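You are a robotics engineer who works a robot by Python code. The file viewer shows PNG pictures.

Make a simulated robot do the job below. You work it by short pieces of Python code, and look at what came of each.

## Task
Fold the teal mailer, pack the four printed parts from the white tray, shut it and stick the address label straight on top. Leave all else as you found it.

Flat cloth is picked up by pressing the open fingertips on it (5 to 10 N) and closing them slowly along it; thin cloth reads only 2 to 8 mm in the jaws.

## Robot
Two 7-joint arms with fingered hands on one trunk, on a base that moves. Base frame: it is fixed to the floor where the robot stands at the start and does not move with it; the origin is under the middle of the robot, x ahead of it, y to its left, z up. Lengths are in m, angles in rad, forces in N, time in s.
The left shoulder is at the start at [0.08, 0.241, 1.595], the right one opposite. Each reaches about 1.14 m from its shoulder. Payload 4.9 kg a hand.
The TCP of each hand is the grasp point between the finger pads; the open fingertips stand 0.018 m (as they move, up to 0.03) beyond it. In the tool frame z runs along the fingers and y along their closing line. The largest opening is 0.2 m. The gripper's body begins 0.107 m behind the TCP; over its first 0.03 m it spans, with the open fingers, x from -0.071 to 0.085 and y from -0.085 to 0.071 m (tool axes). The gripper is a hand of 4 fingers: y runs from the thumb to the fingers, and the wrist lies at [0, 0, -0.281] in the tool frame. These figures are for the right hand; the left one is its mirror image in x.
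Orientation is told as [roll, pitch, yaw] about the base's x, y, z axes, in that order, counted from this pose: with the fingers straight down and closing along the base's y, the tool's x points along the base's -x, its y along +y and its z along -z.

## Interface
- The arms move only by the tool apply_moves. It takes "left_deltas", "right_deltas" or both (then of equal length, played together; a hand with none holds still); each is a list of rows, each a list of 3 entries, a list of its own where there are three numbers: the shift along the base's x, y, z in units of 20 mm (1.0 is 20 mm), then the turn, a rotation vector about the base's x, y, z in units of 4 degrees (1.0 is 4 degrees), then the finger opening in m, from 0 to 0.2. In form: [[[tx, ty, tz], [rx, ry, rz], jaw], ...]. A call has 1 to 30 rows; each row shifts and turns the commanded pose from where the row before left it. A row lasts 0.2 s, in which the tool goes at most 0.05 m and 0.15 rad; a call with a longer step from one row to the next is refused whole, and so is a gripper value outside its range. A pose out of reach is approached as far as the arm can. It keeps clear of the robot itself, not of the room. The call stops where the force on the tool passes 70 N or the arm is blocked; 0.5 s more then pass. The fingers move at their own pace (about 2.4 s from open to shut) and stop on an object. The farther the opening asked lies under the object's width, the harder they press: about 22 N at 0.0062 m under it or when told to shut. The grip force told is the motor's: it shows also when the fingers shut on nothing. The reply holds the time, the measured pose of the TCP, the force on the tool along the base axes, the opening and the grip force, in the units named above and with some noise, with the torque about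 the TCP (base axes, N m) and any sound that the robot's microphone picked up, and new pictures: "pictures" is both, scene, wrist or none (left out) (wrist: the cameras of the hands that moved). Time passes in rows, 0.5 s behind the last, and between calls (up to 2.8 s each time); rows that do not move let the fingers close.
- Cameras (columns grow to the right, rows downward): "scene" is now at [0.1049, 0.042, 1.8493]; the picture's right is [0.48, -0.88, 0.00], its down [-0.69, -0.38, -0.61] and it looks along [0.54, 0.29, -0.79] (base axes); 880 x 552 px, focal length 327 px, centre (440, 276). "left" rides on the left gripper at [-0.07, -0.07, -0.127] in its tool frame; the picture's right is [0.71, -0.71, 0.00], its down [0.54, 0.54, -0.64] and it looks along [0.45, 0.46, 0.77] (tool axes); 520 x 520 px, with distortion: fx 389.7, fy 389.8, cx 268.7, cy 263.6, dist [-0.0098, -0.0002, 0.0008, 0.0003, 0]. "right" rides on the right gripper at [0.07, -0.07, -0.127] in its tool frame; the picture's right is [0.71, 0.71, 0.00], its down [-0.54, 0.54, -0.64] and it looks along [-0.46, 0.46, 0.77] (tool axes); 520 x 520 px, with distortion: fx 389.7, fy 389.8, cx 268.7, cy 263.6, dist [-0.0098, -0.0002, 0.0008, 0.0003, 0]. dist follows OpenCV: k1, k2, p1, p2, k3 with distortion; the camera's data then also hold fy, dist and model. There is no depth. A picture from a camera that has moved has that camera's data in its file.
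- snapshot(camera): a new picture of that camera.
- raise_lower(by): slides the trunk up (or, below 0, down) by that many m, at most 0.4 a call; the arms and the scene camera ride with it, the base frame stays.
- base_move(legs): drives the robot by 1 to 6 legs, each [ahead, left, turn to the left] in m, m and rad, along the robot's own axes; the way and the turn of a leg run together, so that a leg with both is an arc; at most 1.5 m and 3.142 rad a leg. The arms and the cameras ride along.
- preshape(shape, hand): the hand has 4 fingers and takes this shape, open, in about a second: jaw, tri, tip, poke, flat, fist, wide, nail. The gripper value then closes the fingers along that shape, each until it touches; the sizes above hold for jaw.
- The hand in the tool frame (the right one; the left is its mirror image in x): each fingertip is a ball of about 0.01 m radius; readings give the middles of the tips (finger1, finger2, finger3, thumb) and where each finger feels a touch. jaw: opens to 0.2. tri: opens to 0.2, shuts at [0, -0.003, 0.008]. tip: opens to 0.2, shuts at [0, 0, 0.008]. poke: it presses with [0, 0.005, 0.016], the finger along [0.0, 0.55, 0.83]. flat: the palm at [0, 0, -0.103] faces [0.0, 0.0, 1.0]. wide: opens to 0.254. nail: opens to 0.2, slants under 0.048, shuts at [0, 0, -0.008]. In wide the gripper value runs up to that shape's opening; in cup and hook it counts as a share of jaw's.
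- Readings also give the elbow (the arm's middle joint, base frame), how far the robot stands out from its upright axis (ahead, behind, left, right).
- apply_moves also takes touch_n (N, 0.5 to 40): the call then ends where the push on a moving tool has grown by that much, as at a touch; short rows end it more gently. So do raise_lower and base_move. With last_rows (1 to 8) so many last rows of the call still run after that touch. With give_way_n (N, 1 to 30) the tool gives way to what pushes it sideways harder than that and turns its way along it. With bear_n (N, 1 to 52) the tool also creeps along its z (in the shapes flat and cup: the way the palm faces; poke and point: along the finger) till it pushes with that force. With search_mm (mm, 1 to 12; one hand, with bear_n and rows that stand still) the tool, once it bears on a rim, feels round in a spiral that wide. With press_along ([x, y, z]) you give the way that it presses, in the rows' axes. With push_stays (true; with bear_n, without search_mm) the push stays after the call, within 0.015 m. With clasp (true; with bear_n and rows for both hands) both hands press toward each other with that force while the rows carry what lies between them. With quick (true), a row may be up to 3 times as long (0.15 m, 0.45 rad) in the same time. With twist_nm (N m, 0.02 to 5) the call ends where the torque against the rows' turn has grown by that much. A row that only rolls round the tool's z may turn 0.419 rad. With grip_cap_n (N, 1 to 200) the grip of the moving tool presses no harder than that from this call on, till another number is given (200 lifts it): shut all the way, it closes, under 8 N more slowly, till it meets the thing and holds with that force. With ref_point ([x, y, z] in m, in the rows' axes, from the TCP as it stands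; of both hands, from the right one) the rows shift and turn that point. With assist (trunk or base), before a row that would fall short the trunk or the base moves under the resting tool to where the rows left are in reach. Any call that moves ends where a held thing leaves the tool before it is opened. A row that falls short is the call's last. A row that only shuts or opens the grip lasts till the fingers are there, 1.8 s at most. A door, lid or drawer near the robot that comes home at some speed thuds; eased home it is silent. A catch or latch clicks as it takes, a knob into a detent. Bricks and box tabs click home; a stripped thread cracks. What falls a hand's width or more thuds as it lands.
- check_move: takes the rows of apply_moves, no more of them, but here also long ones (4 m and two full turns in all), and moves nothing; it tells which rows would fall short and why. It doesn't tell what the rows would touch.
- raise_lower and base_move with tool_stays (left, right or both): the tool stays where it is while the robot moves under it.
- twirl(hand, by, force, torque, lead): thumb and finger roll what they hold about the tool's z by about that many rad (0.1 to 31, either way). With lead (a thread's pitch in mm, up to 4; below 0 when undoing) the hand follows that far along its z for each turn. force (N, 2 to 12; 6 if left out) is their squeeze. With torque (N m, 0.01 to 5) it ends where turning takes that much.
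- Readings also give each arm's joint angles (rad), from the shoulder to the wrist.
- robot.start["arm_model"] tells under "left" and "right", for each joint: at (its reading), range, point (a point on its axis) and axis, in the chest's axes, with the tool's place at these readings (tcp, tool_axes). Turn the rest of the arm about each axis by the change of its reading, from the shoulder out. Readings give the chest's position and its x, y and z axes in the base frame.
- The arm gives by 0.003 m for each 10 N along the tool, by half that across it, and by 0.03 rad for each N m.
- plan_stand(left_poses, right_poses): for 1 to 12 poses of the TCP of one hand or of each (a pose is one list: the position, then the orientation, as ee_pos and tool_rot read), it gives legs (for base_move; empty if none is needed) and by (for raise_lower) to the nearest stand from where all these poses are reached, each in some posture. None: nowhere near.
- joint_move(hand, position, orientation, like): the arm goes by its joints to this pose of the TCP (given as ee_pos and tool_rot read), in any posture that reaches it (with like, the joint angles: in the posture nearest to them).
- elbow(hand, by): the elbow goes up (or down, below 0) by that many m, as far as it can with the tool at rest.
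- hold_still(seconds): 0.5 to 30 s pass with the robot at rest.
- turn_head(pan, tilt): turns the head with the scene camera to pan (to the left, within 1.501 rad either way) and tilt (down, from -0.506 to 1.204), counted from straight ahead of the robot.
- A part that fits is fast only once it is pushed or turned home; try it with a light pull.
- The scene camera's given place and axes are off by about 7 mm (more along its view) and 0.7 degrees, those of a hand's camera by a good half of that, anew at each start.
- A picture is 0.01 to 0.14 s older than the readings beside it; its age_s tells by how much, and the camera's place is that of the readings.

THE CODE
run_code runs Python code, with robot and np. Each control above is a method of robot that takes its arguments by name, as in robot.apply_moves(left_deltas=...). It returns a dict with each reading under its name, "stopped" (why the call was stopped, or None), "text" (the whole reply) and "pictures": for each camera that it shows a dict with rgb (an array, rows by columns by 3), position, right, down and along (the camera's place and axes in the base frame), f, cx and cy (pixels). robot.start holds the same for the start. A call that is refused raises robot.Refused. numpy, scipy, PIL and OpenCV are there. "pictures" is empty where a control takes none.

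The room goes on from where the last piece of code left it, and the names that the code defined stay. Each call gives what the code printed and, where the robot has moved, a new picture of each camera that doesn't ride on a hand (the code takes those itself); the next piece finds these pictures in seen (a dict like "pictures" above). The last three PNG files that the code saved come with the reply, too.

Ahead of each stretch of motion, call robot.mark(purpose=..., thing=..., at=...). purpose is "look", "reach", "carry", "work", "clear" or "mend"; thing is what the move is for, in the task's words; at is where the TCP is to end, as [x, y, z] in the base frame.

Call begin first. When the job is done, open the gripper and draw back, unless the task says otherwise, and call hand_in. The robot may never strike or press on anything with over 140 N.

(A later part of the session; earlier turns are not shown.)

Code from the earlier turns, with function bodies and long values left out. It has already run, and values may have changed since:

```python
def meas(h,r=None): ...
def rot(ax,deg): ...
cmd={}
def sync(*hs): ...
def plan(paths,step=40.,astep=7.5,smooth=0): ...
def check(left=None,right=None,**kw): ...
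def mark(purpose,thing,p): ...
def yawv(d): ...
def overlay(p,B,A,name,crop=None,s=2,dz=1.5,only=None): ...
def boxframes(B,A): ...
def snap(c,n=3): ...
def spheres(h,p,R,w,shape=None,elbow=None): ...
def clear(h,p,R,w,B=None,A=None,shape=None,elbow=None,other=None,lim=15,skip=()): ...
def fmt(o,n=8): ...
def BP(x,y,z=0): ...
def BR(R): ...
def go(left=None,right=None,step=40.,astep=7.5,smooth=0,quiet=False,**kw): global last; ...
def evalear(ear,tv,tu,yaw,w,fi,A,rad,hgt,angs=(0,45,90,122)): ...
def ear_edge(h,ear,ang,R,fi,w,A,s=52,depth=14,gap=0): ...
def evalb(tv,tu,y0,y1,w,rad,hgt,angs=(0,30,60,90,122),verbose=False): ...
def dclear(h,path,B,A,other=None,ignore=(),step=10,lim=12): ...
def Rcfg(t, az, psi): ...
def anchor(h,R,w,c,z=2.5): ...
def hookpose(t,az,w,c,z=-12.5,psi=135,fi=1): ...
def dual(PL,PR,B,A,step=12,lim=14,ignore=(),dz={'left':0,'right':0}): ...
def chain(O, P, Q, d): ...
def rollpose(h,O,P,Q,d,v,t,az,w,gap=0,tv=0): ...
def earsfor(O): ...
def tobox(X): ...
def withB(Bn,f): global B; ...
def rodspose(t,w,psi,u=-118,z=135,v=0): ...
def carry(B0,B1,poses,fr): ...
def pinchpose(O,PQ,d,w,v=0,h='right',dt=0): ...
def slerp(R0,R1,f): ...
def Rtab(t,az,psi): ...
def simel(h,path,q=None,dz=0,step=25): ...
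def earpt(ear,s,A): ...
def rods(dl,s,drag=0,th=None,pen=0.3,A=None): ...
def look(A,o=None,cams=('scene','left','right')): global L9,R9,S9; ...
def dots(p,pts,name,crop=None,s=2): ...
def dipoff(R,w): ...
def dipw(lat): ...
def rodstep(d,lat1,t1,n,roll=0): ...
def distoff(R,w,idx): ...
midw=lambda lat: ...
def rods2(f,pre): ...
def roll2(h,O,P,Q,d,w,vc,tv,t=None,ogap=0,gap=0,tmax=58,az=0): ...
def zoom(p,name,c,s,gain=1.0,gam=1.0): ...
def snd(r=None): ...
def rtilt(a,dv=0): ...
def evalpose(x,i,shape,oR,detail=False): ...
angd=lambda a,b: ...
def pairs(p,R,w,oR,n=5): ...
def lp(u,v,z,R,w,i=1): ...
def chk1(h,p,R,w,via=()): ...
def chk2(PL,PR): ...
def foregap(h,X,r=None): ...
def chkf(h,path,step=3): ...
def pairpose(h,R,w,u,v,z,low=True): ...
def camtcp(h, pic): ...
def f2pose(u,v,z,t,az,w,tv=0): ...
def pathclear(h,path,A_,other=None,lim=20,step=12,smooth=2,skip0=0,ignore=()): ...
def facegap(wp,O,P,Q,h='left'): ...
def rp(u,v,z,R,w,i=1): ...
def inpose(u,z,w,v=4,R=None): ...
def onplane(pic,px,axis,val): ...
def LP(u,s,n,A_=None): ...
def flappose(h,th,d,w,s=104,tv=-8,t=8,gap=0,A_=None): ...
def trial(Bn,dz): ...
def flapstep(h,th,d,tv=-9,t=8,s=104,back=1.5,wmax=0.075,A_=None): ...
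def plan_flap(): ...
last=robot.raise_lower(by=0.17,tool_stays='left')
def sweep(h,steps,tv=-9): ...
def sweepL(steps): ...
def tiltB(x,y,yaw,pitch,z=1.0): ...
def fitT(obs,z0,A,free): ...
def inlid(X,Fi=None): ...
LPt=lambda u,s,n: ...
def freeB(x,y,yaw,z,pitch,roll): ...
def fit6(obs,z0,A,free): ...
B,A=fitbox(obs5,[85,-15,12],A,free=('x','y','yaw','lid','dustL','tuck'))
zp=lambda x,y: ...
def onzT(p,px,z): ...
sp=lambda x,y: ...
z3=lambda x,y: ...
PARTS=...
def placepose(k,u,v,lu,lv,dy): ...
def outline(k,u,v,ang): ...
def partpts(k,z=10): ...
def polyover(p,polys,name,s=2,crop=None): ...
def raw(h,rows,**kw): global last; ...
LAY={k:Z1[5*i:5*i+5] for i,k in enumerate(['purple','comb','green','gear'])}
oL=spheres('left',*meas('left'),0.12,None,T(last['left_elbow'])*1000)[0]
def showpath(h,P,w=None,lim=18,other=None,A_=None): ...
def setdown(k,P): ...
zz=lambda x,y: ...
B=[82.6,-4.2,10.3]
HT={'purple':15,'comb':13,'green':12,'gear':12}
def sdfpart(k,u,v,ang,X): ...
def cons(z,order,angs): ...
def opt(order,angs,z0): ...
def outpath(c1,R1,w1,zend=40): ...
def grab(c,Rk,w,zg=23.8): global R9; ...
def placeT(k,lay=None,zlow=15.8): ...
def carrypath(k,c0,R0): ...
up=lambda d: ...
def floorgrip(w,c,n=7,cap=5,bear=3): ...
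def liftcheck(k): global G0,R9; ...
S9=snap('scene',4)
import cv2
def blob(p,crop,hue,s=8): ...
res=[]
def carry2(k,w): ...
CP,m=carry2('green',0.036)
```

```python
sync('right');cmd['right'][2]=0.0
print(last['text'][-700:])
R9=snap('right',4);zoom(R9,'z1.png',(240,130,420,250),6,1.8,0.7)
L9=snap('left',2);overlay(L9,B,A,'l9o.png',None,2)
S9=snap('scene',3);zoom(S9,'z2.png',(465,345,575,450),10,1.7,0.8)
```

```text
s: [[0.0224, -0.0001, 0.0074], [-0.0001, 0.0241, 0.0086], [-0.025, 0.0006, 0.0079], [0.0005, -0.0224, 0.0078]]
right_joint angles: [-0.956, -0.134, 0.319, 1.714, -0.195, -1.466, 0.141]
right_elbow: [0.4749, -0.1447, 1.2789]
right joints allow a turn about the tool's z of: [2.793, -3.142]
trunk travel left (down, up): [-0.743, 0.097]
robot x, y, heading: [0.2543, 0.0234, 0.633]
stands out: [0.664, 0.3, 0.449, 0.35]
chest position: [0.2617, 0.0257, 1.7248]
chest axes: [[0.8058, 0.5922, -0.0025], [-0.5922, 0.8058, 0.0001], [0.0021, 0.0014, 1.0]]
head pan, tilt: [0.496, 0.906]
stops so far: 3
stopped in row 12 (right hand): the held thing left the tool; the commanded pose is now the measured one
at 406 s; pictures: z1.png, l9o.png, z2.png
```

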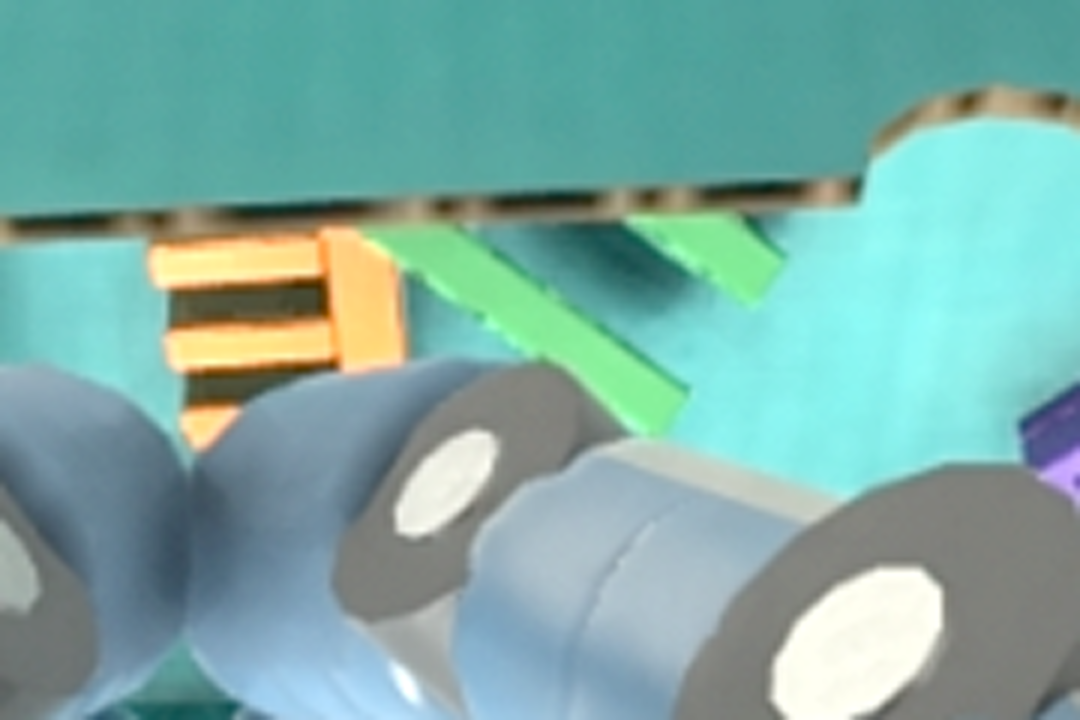

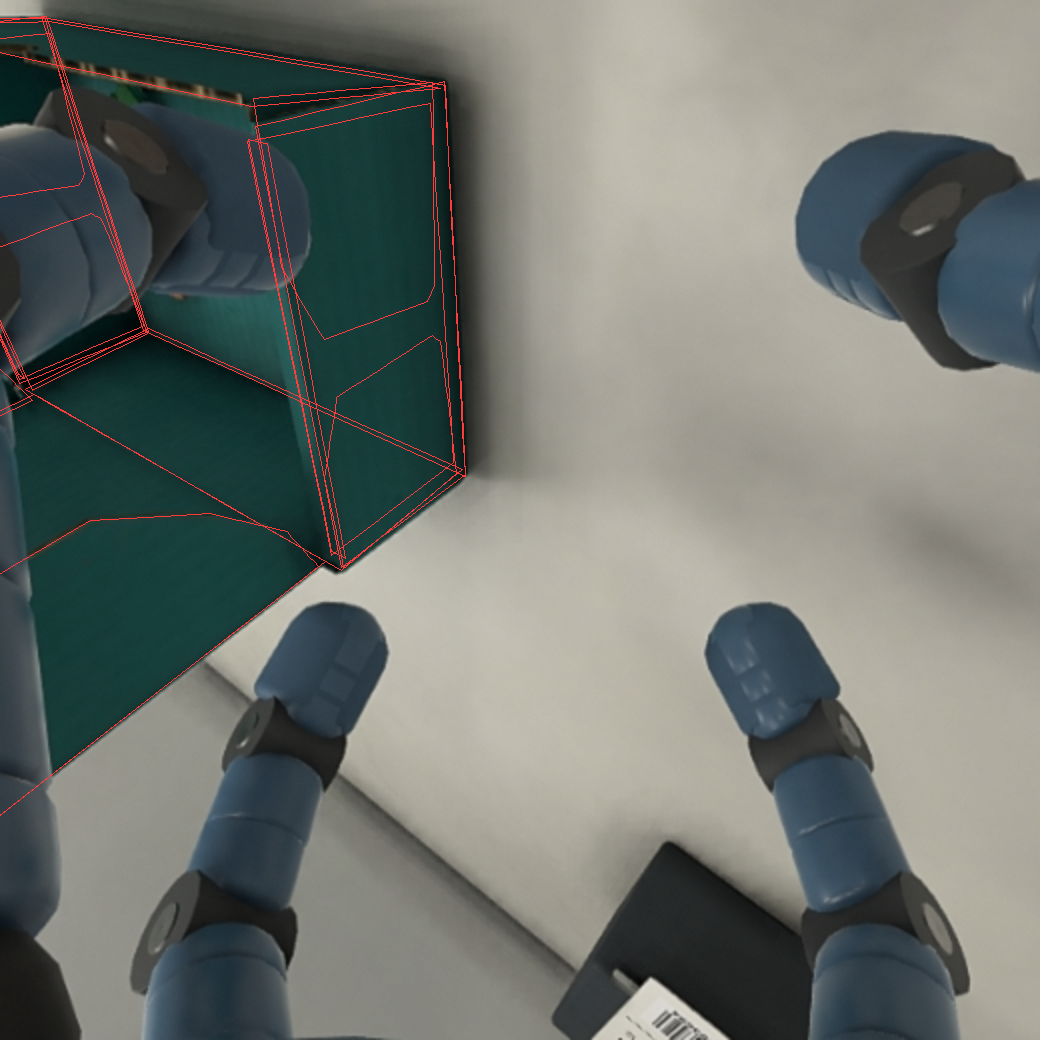

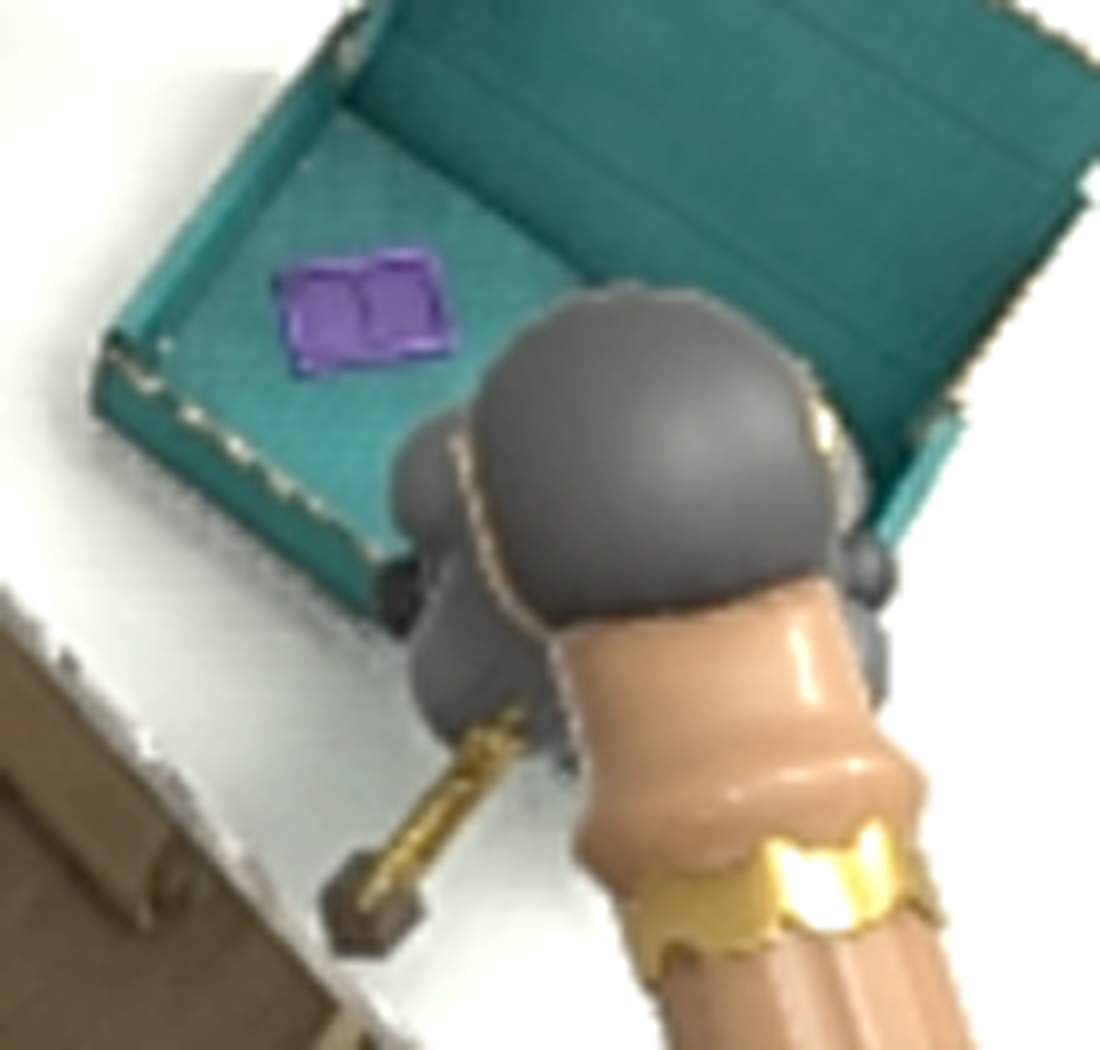

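```python
k='gear';cg=PARTS[k]['c'];Rk=Rtab(0,0,145);cd=cg-39*yawv(-35)[:2]
R0=cmd['right'][1]
OP=[(BP(200,-82,120),slerp(R0,Rk,0.5),0.058,36),([cd[0]-30,cd[1]-4,88],Rk,0.058,42),([cd[0],cd[1],55],Rk,0.058,22),([cd[0],cd[1],41],Rk,0.058,14)]
o=pathclear('right',OP,A,oL,lim=12,step=40,ignore=('tray','base','table'));print(fmt(o,14))
if min(list(o.values())+[99])>3:
    mark('reach','yellow printed gear',[cd[0],cd[1],31])
    r=go(right=OP,smooth=2,astep=6);snd(r)
    R9=snap('right',2);polyover(R9,[partpts('gear',12.5)],'r9.png')
    S9=snap('scene',4);zoom(S9,'z1.png',(480,360,560,425),12,1.7,0.8)
```

```text
t=409.5 
 L p[-135.2  -73.8  109.5] z[ 0.56  0.11 -0.82] F[-0.5 -0.5 -0.8] w0.1192 g0.0 el[   5. -370.  457.] 
 R p[512.  -49.2  41. ] z[ 0. -0. -1.] F[1.3 0.2 0.6] w0.0574 g0.0 el[ 647. -417.  466.] 
SOUND: []
at 409 s; pictures: scene, r9.png, z1.png
```

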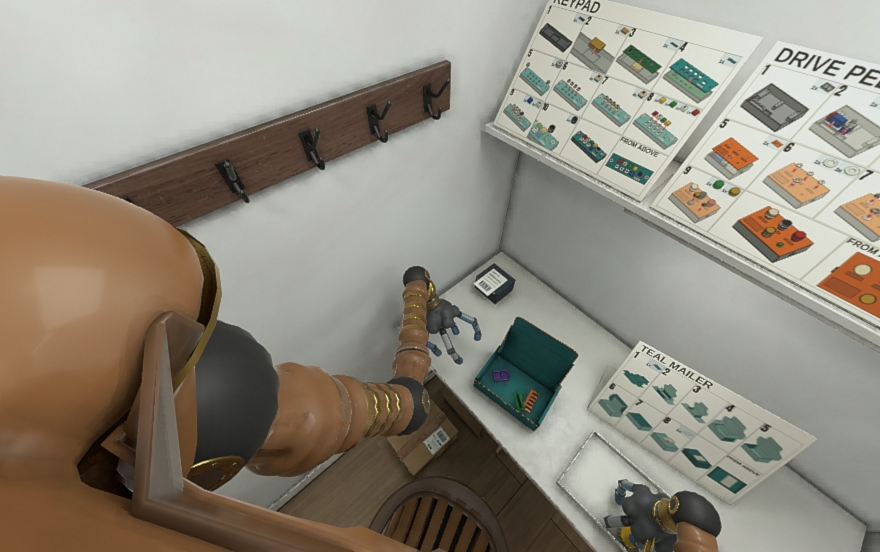

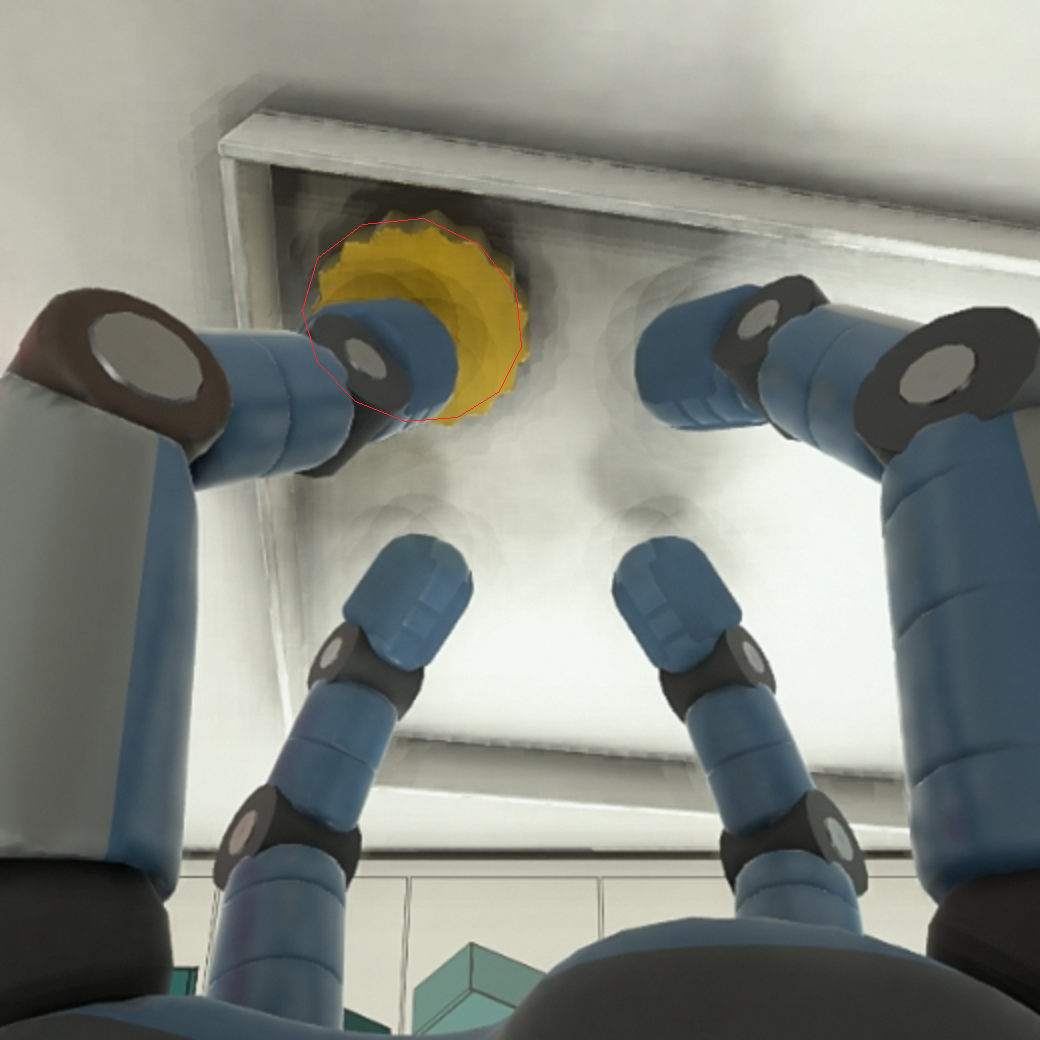

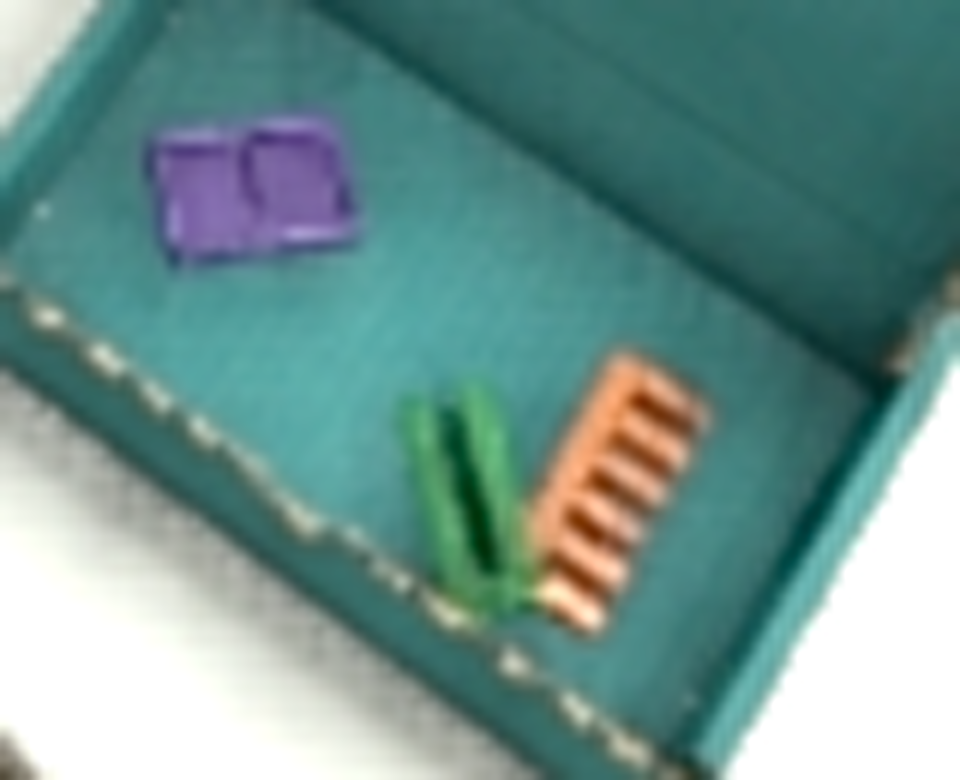

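```python
cg=np.array([542.3,-69.3]);cd=cg-39*yawv(-35)[:2];dv=np.array([-33.,24.])
mark('work','yellow printed gear: slide it out of the tray corner',[*(cd+dv),31])
e=np.r_[cd-meas('right')[0][:2],0]
r=raw('right',[(e+[0,0,-5],0.058)]+[([0,0,-1.3],0.058)]*8,touch_n=2.0)
r=raw('right',[(np.r_[dv/6,0],0.058)]*6,bear_n=2.5)
c=cg+dv
mark('reach','yellow printed gear',[c[0],c[1],23])
p0=cmd['right'][0].copy()
r=go(right=[(p0+[0,0,8],Rk,0.06,8),([c[0]-5,c[1]+4,40],Rk,0.06,14),([c[0],c[1],36],Rk,0.06,8)],smooth=1)
PARTS['gear']['c']=c
R9=snap('right',2);polyover(R9,[partpts('gear',12.5)],'r9.png')
```

```text
stopped: stopped in row 4 (right hand): the force on the tool changed by as much as was asked; the commanded pose now lies on the row's line, as far along as the tool got {'stopped in row 4 (right hand)': "the force on the tool changed by as much as was asked; the commanded pose now lies on the row's line, as far along as the tool got"}
t=410.8 stopped in row 4 (right hand): the force on the tool changed by as much as 
 L p[-135.3  -73.9  109.4] z[ 0.56  0.11 -0.82] F[-0.2  0.1  0.5] w0.1192 g0.0 el[   5. -370.  457.] 
 R p[510.3 -45.9  33.7] z[ 0.   -0.01 -1.  ] F[ 0.1 -0.2  1. ] w0.0578 g0.0 el[ 642. -411.  464.] touch [None, None, None, [546.0, -67.0, 15.0]]
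stopped: None {}
t=412.4 
 L p[-135.6  -73.8  109.3] z[ 0.56  0.11 -0.82] F[-0.4  0.5 -0.2] w0.1192 g0.0 el[   5. -370.  457.] 
 R p[476.3 -22.4  32.3] z[ 0.   -0.01 -1.  ] F[-0.  -0.5  3.3] w0.0579 g0.1 el[ 613. -389.  450.] touch [None, None, None, [511.0, -44.0, 14.0]]
t=413.9 
 L p[-135.2  -73.9  109.6] z[ 0.56  0.11 -0.82] F[ 0.  -0.6 -0.5] w0.1192 g0.1 el[   5. -370.  457.] 
 R p[511.9 -45.6  35.3] z[-0.01  0.   -1.  ] F[ 0.6  0.  -0.4] w0.0592 g0.0 el[ 643. -416.  462.]
at 414 s; pictures: scene, r9.png
```

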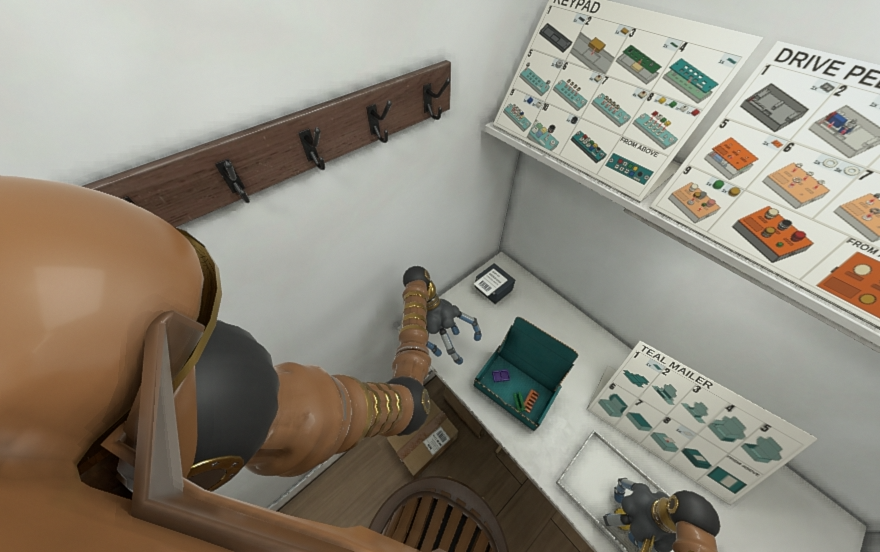

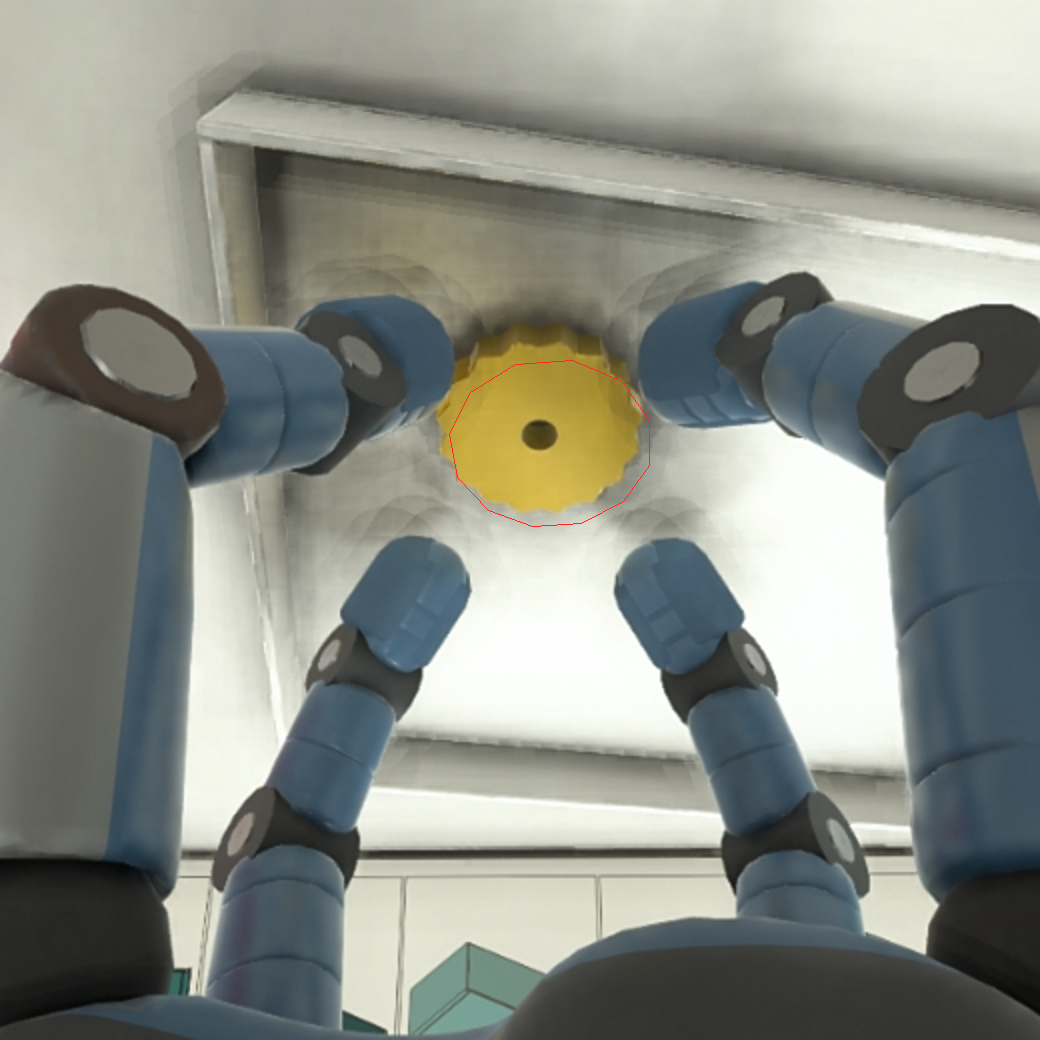

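```python
c=onzT(R9,(539/2,435/2),13)[:2];print(c)
zz=lambda x,y:(480+x/12,360+y/12)
gq=[onplane(S9,zz(*q),2,z)[:2] for q,z in (((402,402),12),((480,385),12),((545,595),21),((462,622),21))];print(np.round(gq,1))
if np.linalg.norm(c-[511,-47])<7 and floorgrip(0.058,c): liftcheck('gear')
```

```text
[512.8422 -49.1989]
[[  4.5 -15.4]
 [ 19.1   2.3]
 [ 61.4 -39.2]
 [ 47.6 -59.2]]
stopped: stopped in row 7 (right hand): the force on the tool changed by as much as was asked; the commanded pose now lies on the row's line, as far along as the tool got {'stopped in row 7 (right hand)': "the force on the tool changed by as much as was asked; the commanded pose now lies on the row's line, as far along as the tool got"}
t=415.8 stopped in row 7 (right hand): the force on the tool changed by as much as 
 L p[-135.2  -73.8  109.5] z[ 0.56  0.11 -0.82] F[-0.7  0.1  0. ] w0.1192 g0.0 el[   5. -370.  457.] 
 R p[512.1 -49.   22.8] z[-0.01  0.   -1.  ] F[-0.1  0.1  0.6] w0.0576 g0.1 el[ 641. -414.  461.] 
stopped: None {}
t=418.4 
 L p[-135.3  -74.2  109.4] z[ 0.56  0.11 -0.82] F[ 0.1 -0.3 -0.2] w0.1192 g0.1 el[   5. -370.  457.] 
 R p[512.  -48.3  22.7] z[-0.  0. -1.] F[-0.3  0.2  2.8] w0.0440 g5.2 el[ 641. -414.  461.] touch [[499.0, -68.0, 13.0], [492.0, -34.0, 14.0], [526.0, -29.0, 13.0], [530.0, -62.0, 14.0]]
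[[30.3, -0.3, 8.3], [-0.1, 30.6, 7.7], [-31.8, -0.2, 8.1], [0.4, -30.1, 7.3]] [[0.0234, -0.0003, 0.0093], [-0.0002, 0.0243, 0.0093], [-0.024, -0.0001, 0.0095], [0.0008, -0.023, 0.0089]]
stopped: None {}
t=419.7 
 L p[-135.3  -74.   109.5] z[ 0.56  0.11 -0.82] F[ 1.3 -0.8  0.4] w0.1192 g0.1 el[   5. -370.  457.] 
 R p[511.6 -48.6  50.2] z[-0.01  0.   -1.  ] F[ 0.3 -0.9 -0.3] w0.0427 g3.6 el[ 649. -420.  466.] touch [[498.0, -68.0, 41.0], [491.0, -36.0, 40.0], [525.0, -28.0, 40.0], [531.0, -62.0, 40.0]]
[[0.0316, -0.0001, 0.0078], [0.0001, 0.0322, 0.0083], [-0.0318, -0.0002, 0.0081], [0.0, -0.0308, 0.0082]]
[[0.0235, 0.0002, 0.0095], [0.001, 0.024, 0.0102], [-0.0244, 0.0005, 0.0101], [0.0001, -0.0233, 0.0104]]
at 420 s; pictures: scene, g0.png, r9.png
```

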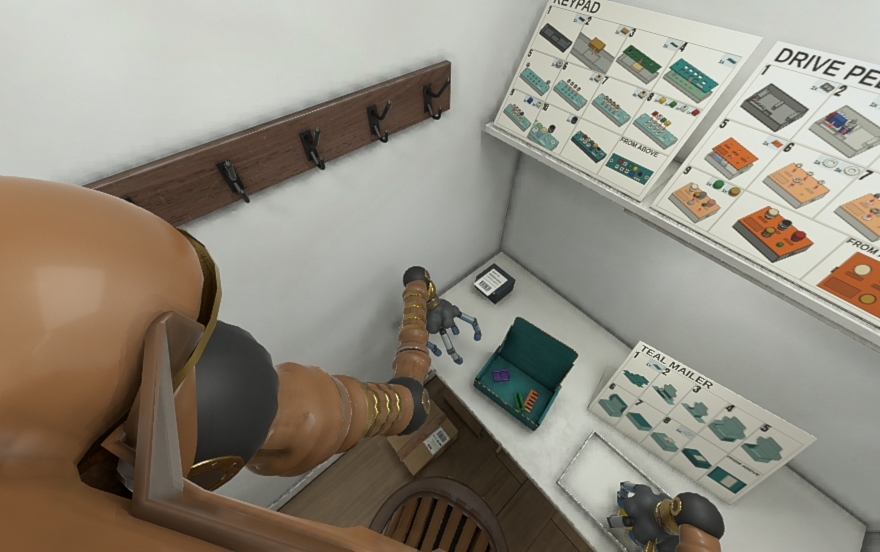

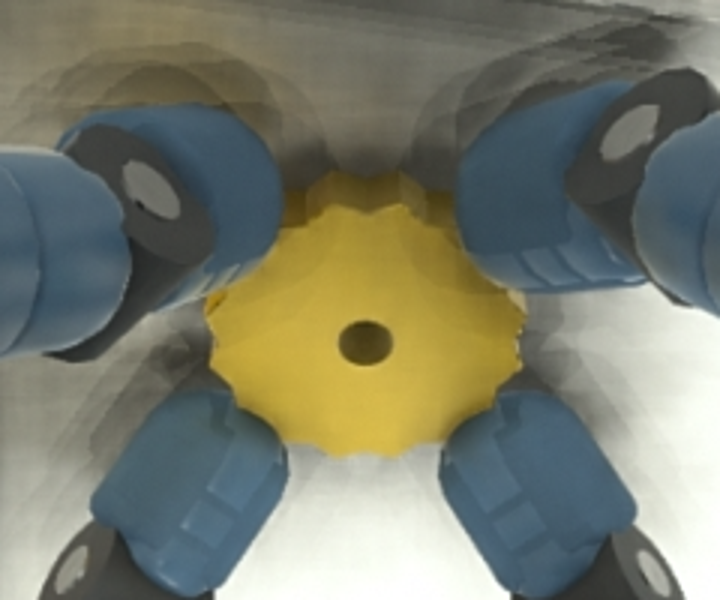

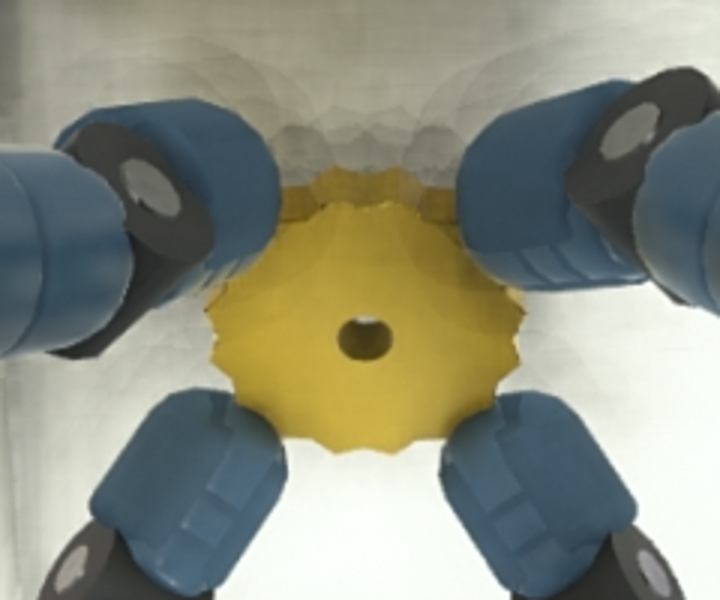

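```python
HT['green']=14
DONE=[('purple',-60,10.3,45),('comb',60,0,93),('green',33,-28,-45)]
zg=opt(['gear'],[0],[3,32,0,-17,0]);print(np.round(cons(zg,['gear'],[0]),1))
LAY['gear']=zg
CP,m=carry2('gear',0.044)
```

```text
['gear'] [0] min 6.2
[[ 10.  28. -11. -18.   3.]]
[24.4  6.2  7.4 32.8 11.2 44.9 39.6 43.6 39.6 43.7 55.  54.2 19.2 13.4 16.2  7.3 11.8  6.2  6.2]
f2m-back:9 f3m-back:9 f3m-lid:10 f3p-lid:11 f2p-lid:11 f2m-lid:11 palm-dustL:11 f2d-back:11 f3d-back:11 [ 6.8 23.2 33.4]
25 rows: every row is in reach
right fingertips at the last pose, as now bent (base frame): [[0.708, 0.362, 0.864], [0.744, 0.384, 0.877], [0.764, 0.345, 0.887], [0.727, 0.324, 0.873]]
at 420 s; pictures: scene
```

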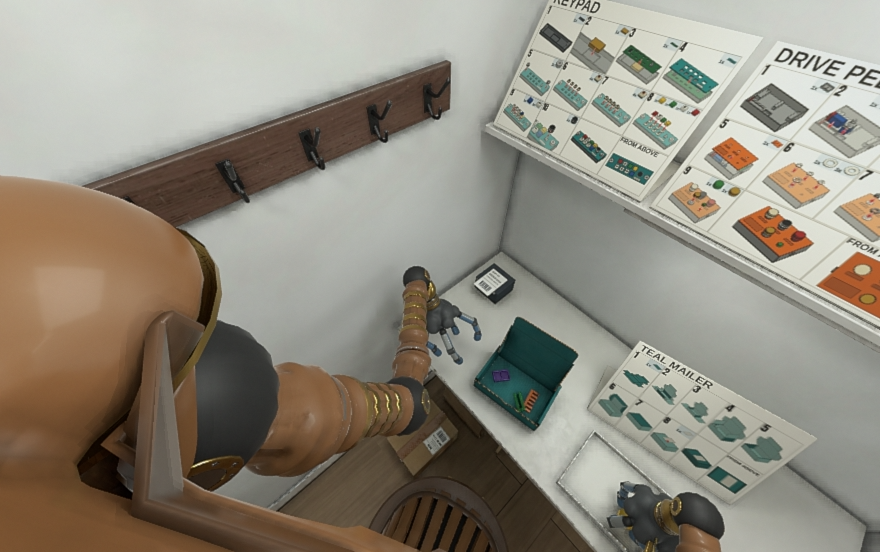

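```python
z_=np.array([8.5,29,-7,-16.5,2.]);cc=cons(z_,['gear'],[0]);print(cc.round(1))
if cc.min()>3: LAY['gear']=z_
CP,m=carry2('gear',0.044)
CP=[(p,R,w,min(s,33)) for p,R,w,s in CP]
if m>3:
    r=go(right=CP,smooth=3,astep=5,grip_cap_n=4);snd(r)
    p,R=meas('right');print([tobox(p+R@np.array(t)*1000).round(1) for t in last['right_fingertips']])
    R9=snap('right',2);overlay(R9,B,A,'r9o.png',None,2)
```

```text
[27.2  3.5  4.7 29.2 13.7 32.9 44.  40.7 44.  41.  56.  55.7 17.7 11.3 15.3  5.4 12.7  4.2  7.3]
f3m-back:6 f2m-back:7 f3p-lid:7 f3m-lid:7 f2p-lid:8 f2m-lid:8 f3d-back:9 f2d-back:9 f2p-back:10 palm-lid:12 [ 6.8 25.  31.4]
26 rows: every row is in reach
right fingertips at the last pose, as now bent (base frame): [[0.709, 0.364, 0.864], [0.746, 0.386, 0.877], [0.766, 0.346, 0.883], [0.728, 0.326, 0.87]]
t=426.3 
 L p[-137.4  -75.4  108.8] z[ 0.56  0.11 -0.82] F[-0.4 -0.9  0. ] w0.1192 g0.1 el[   5. -373.  456.] 
 R p[84.5 21.  30.5] z[ 0.07  0.3  -0.95] F[-0.4  0.6  0.4] w0.0429 g3.6 el[ 367. -317.  442.] touch [[72.0, 5.0, 15.0], [65.0, 36.0, 23.0], [98.0, 44.0, 28.0], [104.0, 12.0, 19.0]]
SOUND: []
[array([-13.7,   5. ,  13.9]), array([-16.2,  48.4,  26.1]), array([28.8, 48.4, 32. ]), array([30. ,  6.1, 19.3])]
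at 426 s; pictures: scene, r9o.png
```

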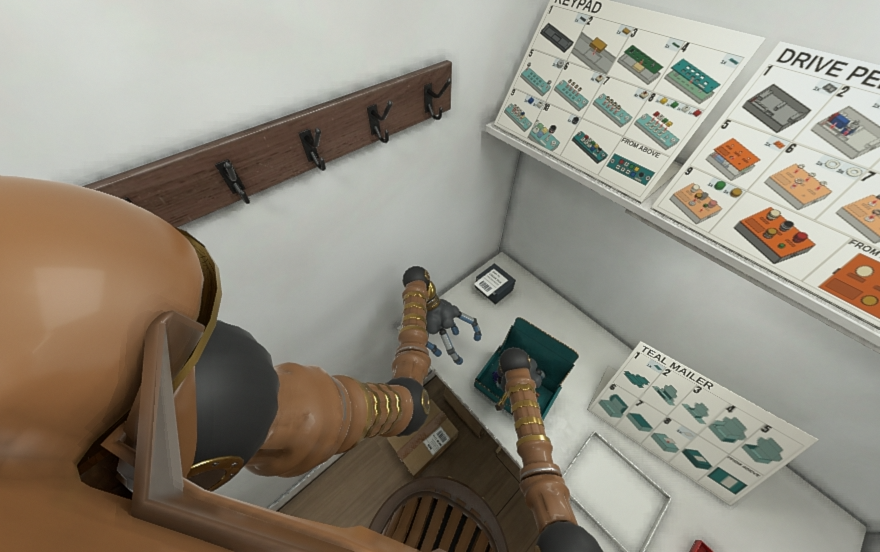

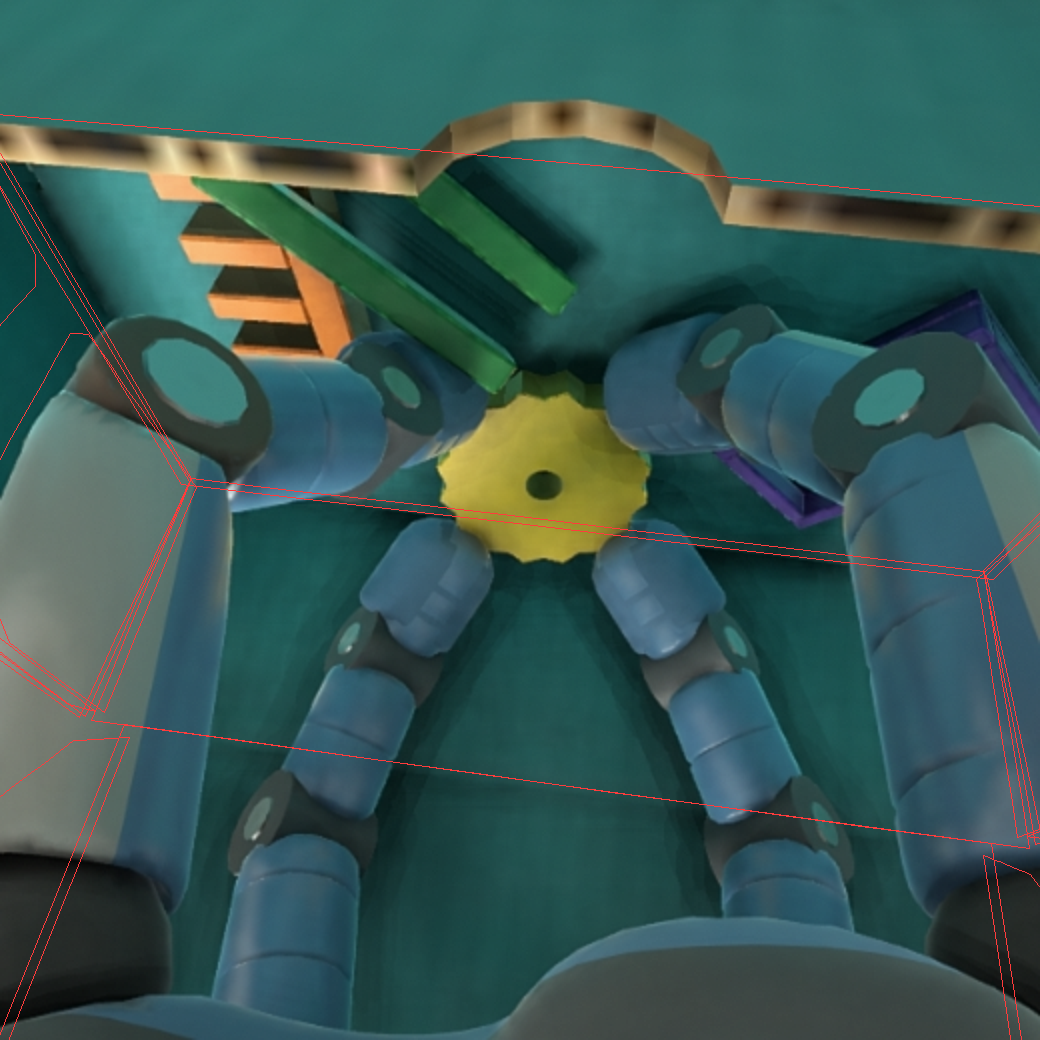

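```python
UA=BR(np.eye(3))[:,0]
def Rphi(phi,side=0): return rot(UA,phi)@Rcfg(abs(side),0 if side>=0 else 180,135)
def TP(u,a,n,be,th): return (boxframes(B,{**A,'lid':be,'tuck':th})['tuck']@[u,287+a,n,1])[:3]
def tuckpose(th,be,lag,a=50,u=15,w=0.0,side=0):
    R=Rphi(A['back']-90+be+th+lag,side);return (TP(u,a,0.5,be,th)-R@[0,0,6.5],R,w)
FOLD=[(0,1.5,14),(12,2,22),(28,2.5,18),(45,3,6),(62,3.5,-7),(80,4,-17),(98,4,-24)]
PF=[tuckpose(*q) for q in FOLD]
Ranc=Rcfg(35,180,45);anc=pairpose('left',Ranc,0.12,-117.5,-10,85,low=False)
oA=spheres('left',*anc)[0]
for q,p in zip(FOLD,PF):
    print(q,tobox(p[0]).round(),'wrist',tobox(p[0]+p[1]@[0,0,-281]).round(),fmt(clear('right',p[0],p[1],0.011,B,{**A,'lid':q[1],'tuck':q[0]},None,None,oA,lim=25),8))
p0,R0=cmd['right'][0].copy(),cmd['right'][1];ax=-R0[:,2];up=lambda d:p0+ax*d*0.7+np.array([0,0,d*0.3])
g=PF[0];tdir=boxframes(B,A)['tuck'][:3,1]
UP=[(up(14),R0,0.052,8),(up(45),R0,0.052,18),(up(95)+BR(np.eye(3))@[0,-8,0],R0,0.052,26),(BP(12,-5,230),Rphi(20),0.055,42),(BP(15,25,302),Rphi(20),0.06,36),(g[0]+tdir*42,Rphi(16),0.06,24),(g[0]+tdir*14,g[1],0.05,14),(g[0],g[1],0.04,8)]
for s in plan({'right':UP},40,6,2)['right']: print(tobox(s[0]).round(),fmt(clear('right',*s,B,A,None,None,oA,lim=12),5))
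check(right=UP+PF[1:])
```

```text
(0, 1.5, 14) [ 15.  86. 270.] wrist [ 15.  30. 545.] f2t-tuck:-2 f3t-tuck:-2 f1t-tuck:-2 f4t-tuck:-2 f3d-tuck:3 f2d-tuck:3 f1d-tuck:7 f4d-tuck:7
(12, 2, 22) [ 15.  71. 268.] wrist [ 15. -78. 507.] f4t-tuck:-2 f1t-tuck:-2 f2t-tuck:-2 f3t-tuck:-2 f3d-tuck:1 f2d-tuck:1 f3m-tuck:5 f2m-tuck:5
(28, 2.5, 18) [ 15.  55. 263.] wrist [  15. -142.  463.] f2t-tuck:-2 f3t-tuck:-2 f4t-tuck:-2 f1t-tuck:-2 f3d-tuck:2 f2d-tuck:2 f3m-tuck:6 f2m-tuck:6
(45, 3, 6) [ 15.  41. 254.] wrist [  15. -174.  434.] f2t-tuck:-2 f3t-tuck:-2 f4t-tuck:-1 f1t-tuck:-1 f3d-tuck:4 f2d-tuck:4 f1d-tuck:6 f4d-tuck:6
(62, 3.5, -7) [ 15.  31. 241.] wrist [  15. -198.  404.] f2t-tuck:-2 f3t-tuck:-2 f4t-tuck:-1 f1t-tuck:-1 f4d-tuck:5 f1d-tuck:5 f3d-tuck:6 f2d-tuck:6
(80, 4, -17) [ 15.  24. 225.] wrist [  15. -227.  353.] f2t-tuck:-3 f3t-tuck:-3 f4t-tuck:-1 f1t-tuck:-1 f4d-tuck:3 f1d-tuck:3 f3d-tuck:6 f2d-tuck:6
(98, 4, -24) [ 15.  23. 208.] wrist [  15. -247.  286.] f2t-tuck:-4 f3t-tuck:-4 f1t-tuck:-1 f4t-tuck:-1 f4d-tuck:2 f1d-tuck:2 f1m-tuck:5 f4m-tuck:5
[ 7. 25. 31.] f1t-base:7 f4t-base:9 f1t-table:10 f2t-base:11 f4t-table:12
[ 6. 24. 39.] f3m-back:5 f2m-back:6 f3m-lid:6 f1t-base:7 f3p-lid:7
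[ 5. 22. 48.] f3m-back:8 f3m-lid:8 f2m-back:9 f3p-lid:9 f2m-lid:10
[ 4. 19. 61.] f3m-lid:12
[ 3. 14. 78.] 
[  1.   7. 100.] 
[  1.   1. 127.] 
[  4.  -2. 159.] 
[  7.  -3. 194.] 
[ 11.  -1. 226.] 
[ 13.   6. 253.] 
[ 14.  16. 277.] 
[ 15.  29. 294.] 
[ 15.  46. 304.] 
[ 15.  65. 308.] 
[ 15.  79. 306.] 
[ 15.  85. 297.] 
[ 15.  86. 287.] f4t-tuck:12 f1t-tuck:12 f2t-tuck:12 f3t-tuck:12
[ 15.  86. 277.] f3t-tuck:8 f2t-tuck:8 f4t-tuck:8 f1t-tuck:8
[ 15.  86. 270.] f2t-tuck:8 f3t-tuck:8 f4t-tuck:8 f1t-tuck:8
30 rows: every row is in reach
right fingertips at the last pose, as now bent (base frame): [[0.729, 0.367, 1.034], [0.74, 0.373, 1.077], [0.759, 0.332, 1.077], [0.748, 0.328, 1.034]]
at 426 s; pictures: scene
```

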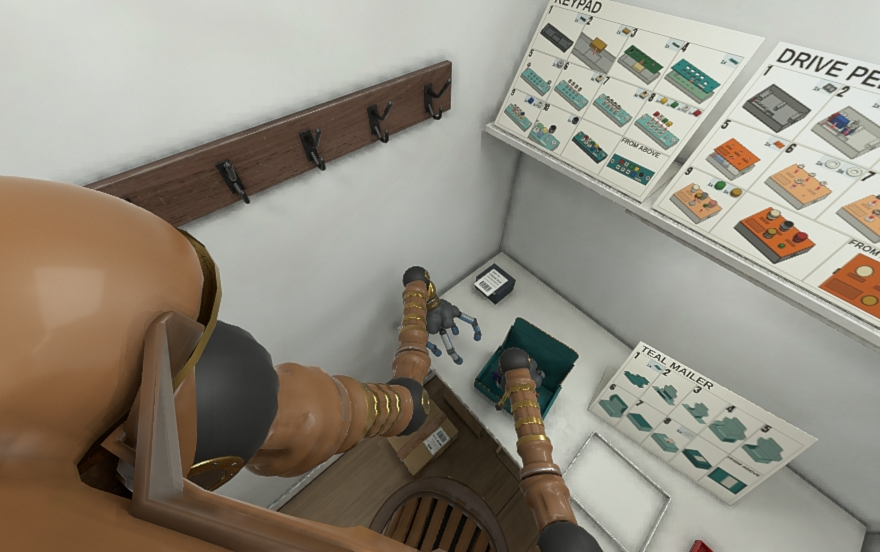

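```python
mark('clear','yellow printed gear',UP[2][0])
r=go(right=[(p0,R0,0.052),(None,)],quiet=True)
sync('left');cmd['left'][2]=0.12
l0=cmd['left'][0].copy();hov=anc[0]+[0,0,9]
LL=[(None,),(None,),(None,),(l0*0.6+hov*0.4+[0,0,6],slerp(cmd['left'][1],Ranc,0.5),0.12),(l0*0.15+hov*0.85+[0,0,8],Ranc,0.12),(hov,Ranc,0.12)]
mark('reach','tuck of the teal mailer',g[0])
r=go(right=UP[:6],left=LL,smooth=2,astep=6);snd(r)
look(A)
```

```text
t=431.1 
 L p[-76.1 -42.4  72.7] z[ 0.56  0.1  -0.82] F[1.4 0.  0.7] w0.1192 g0.0 el[  19. -367.  459.] 
 R p[ 81.7  86.4 310.3] z[-0.05  0.27 -0.96] F[-0.6  0.7  0.7] w0.0593 g0.1 el[ 347. -299.  448.] 
SOUND: []
at 431 s; pictures: scene, s9o.png, l9o.png, r9o.png
```

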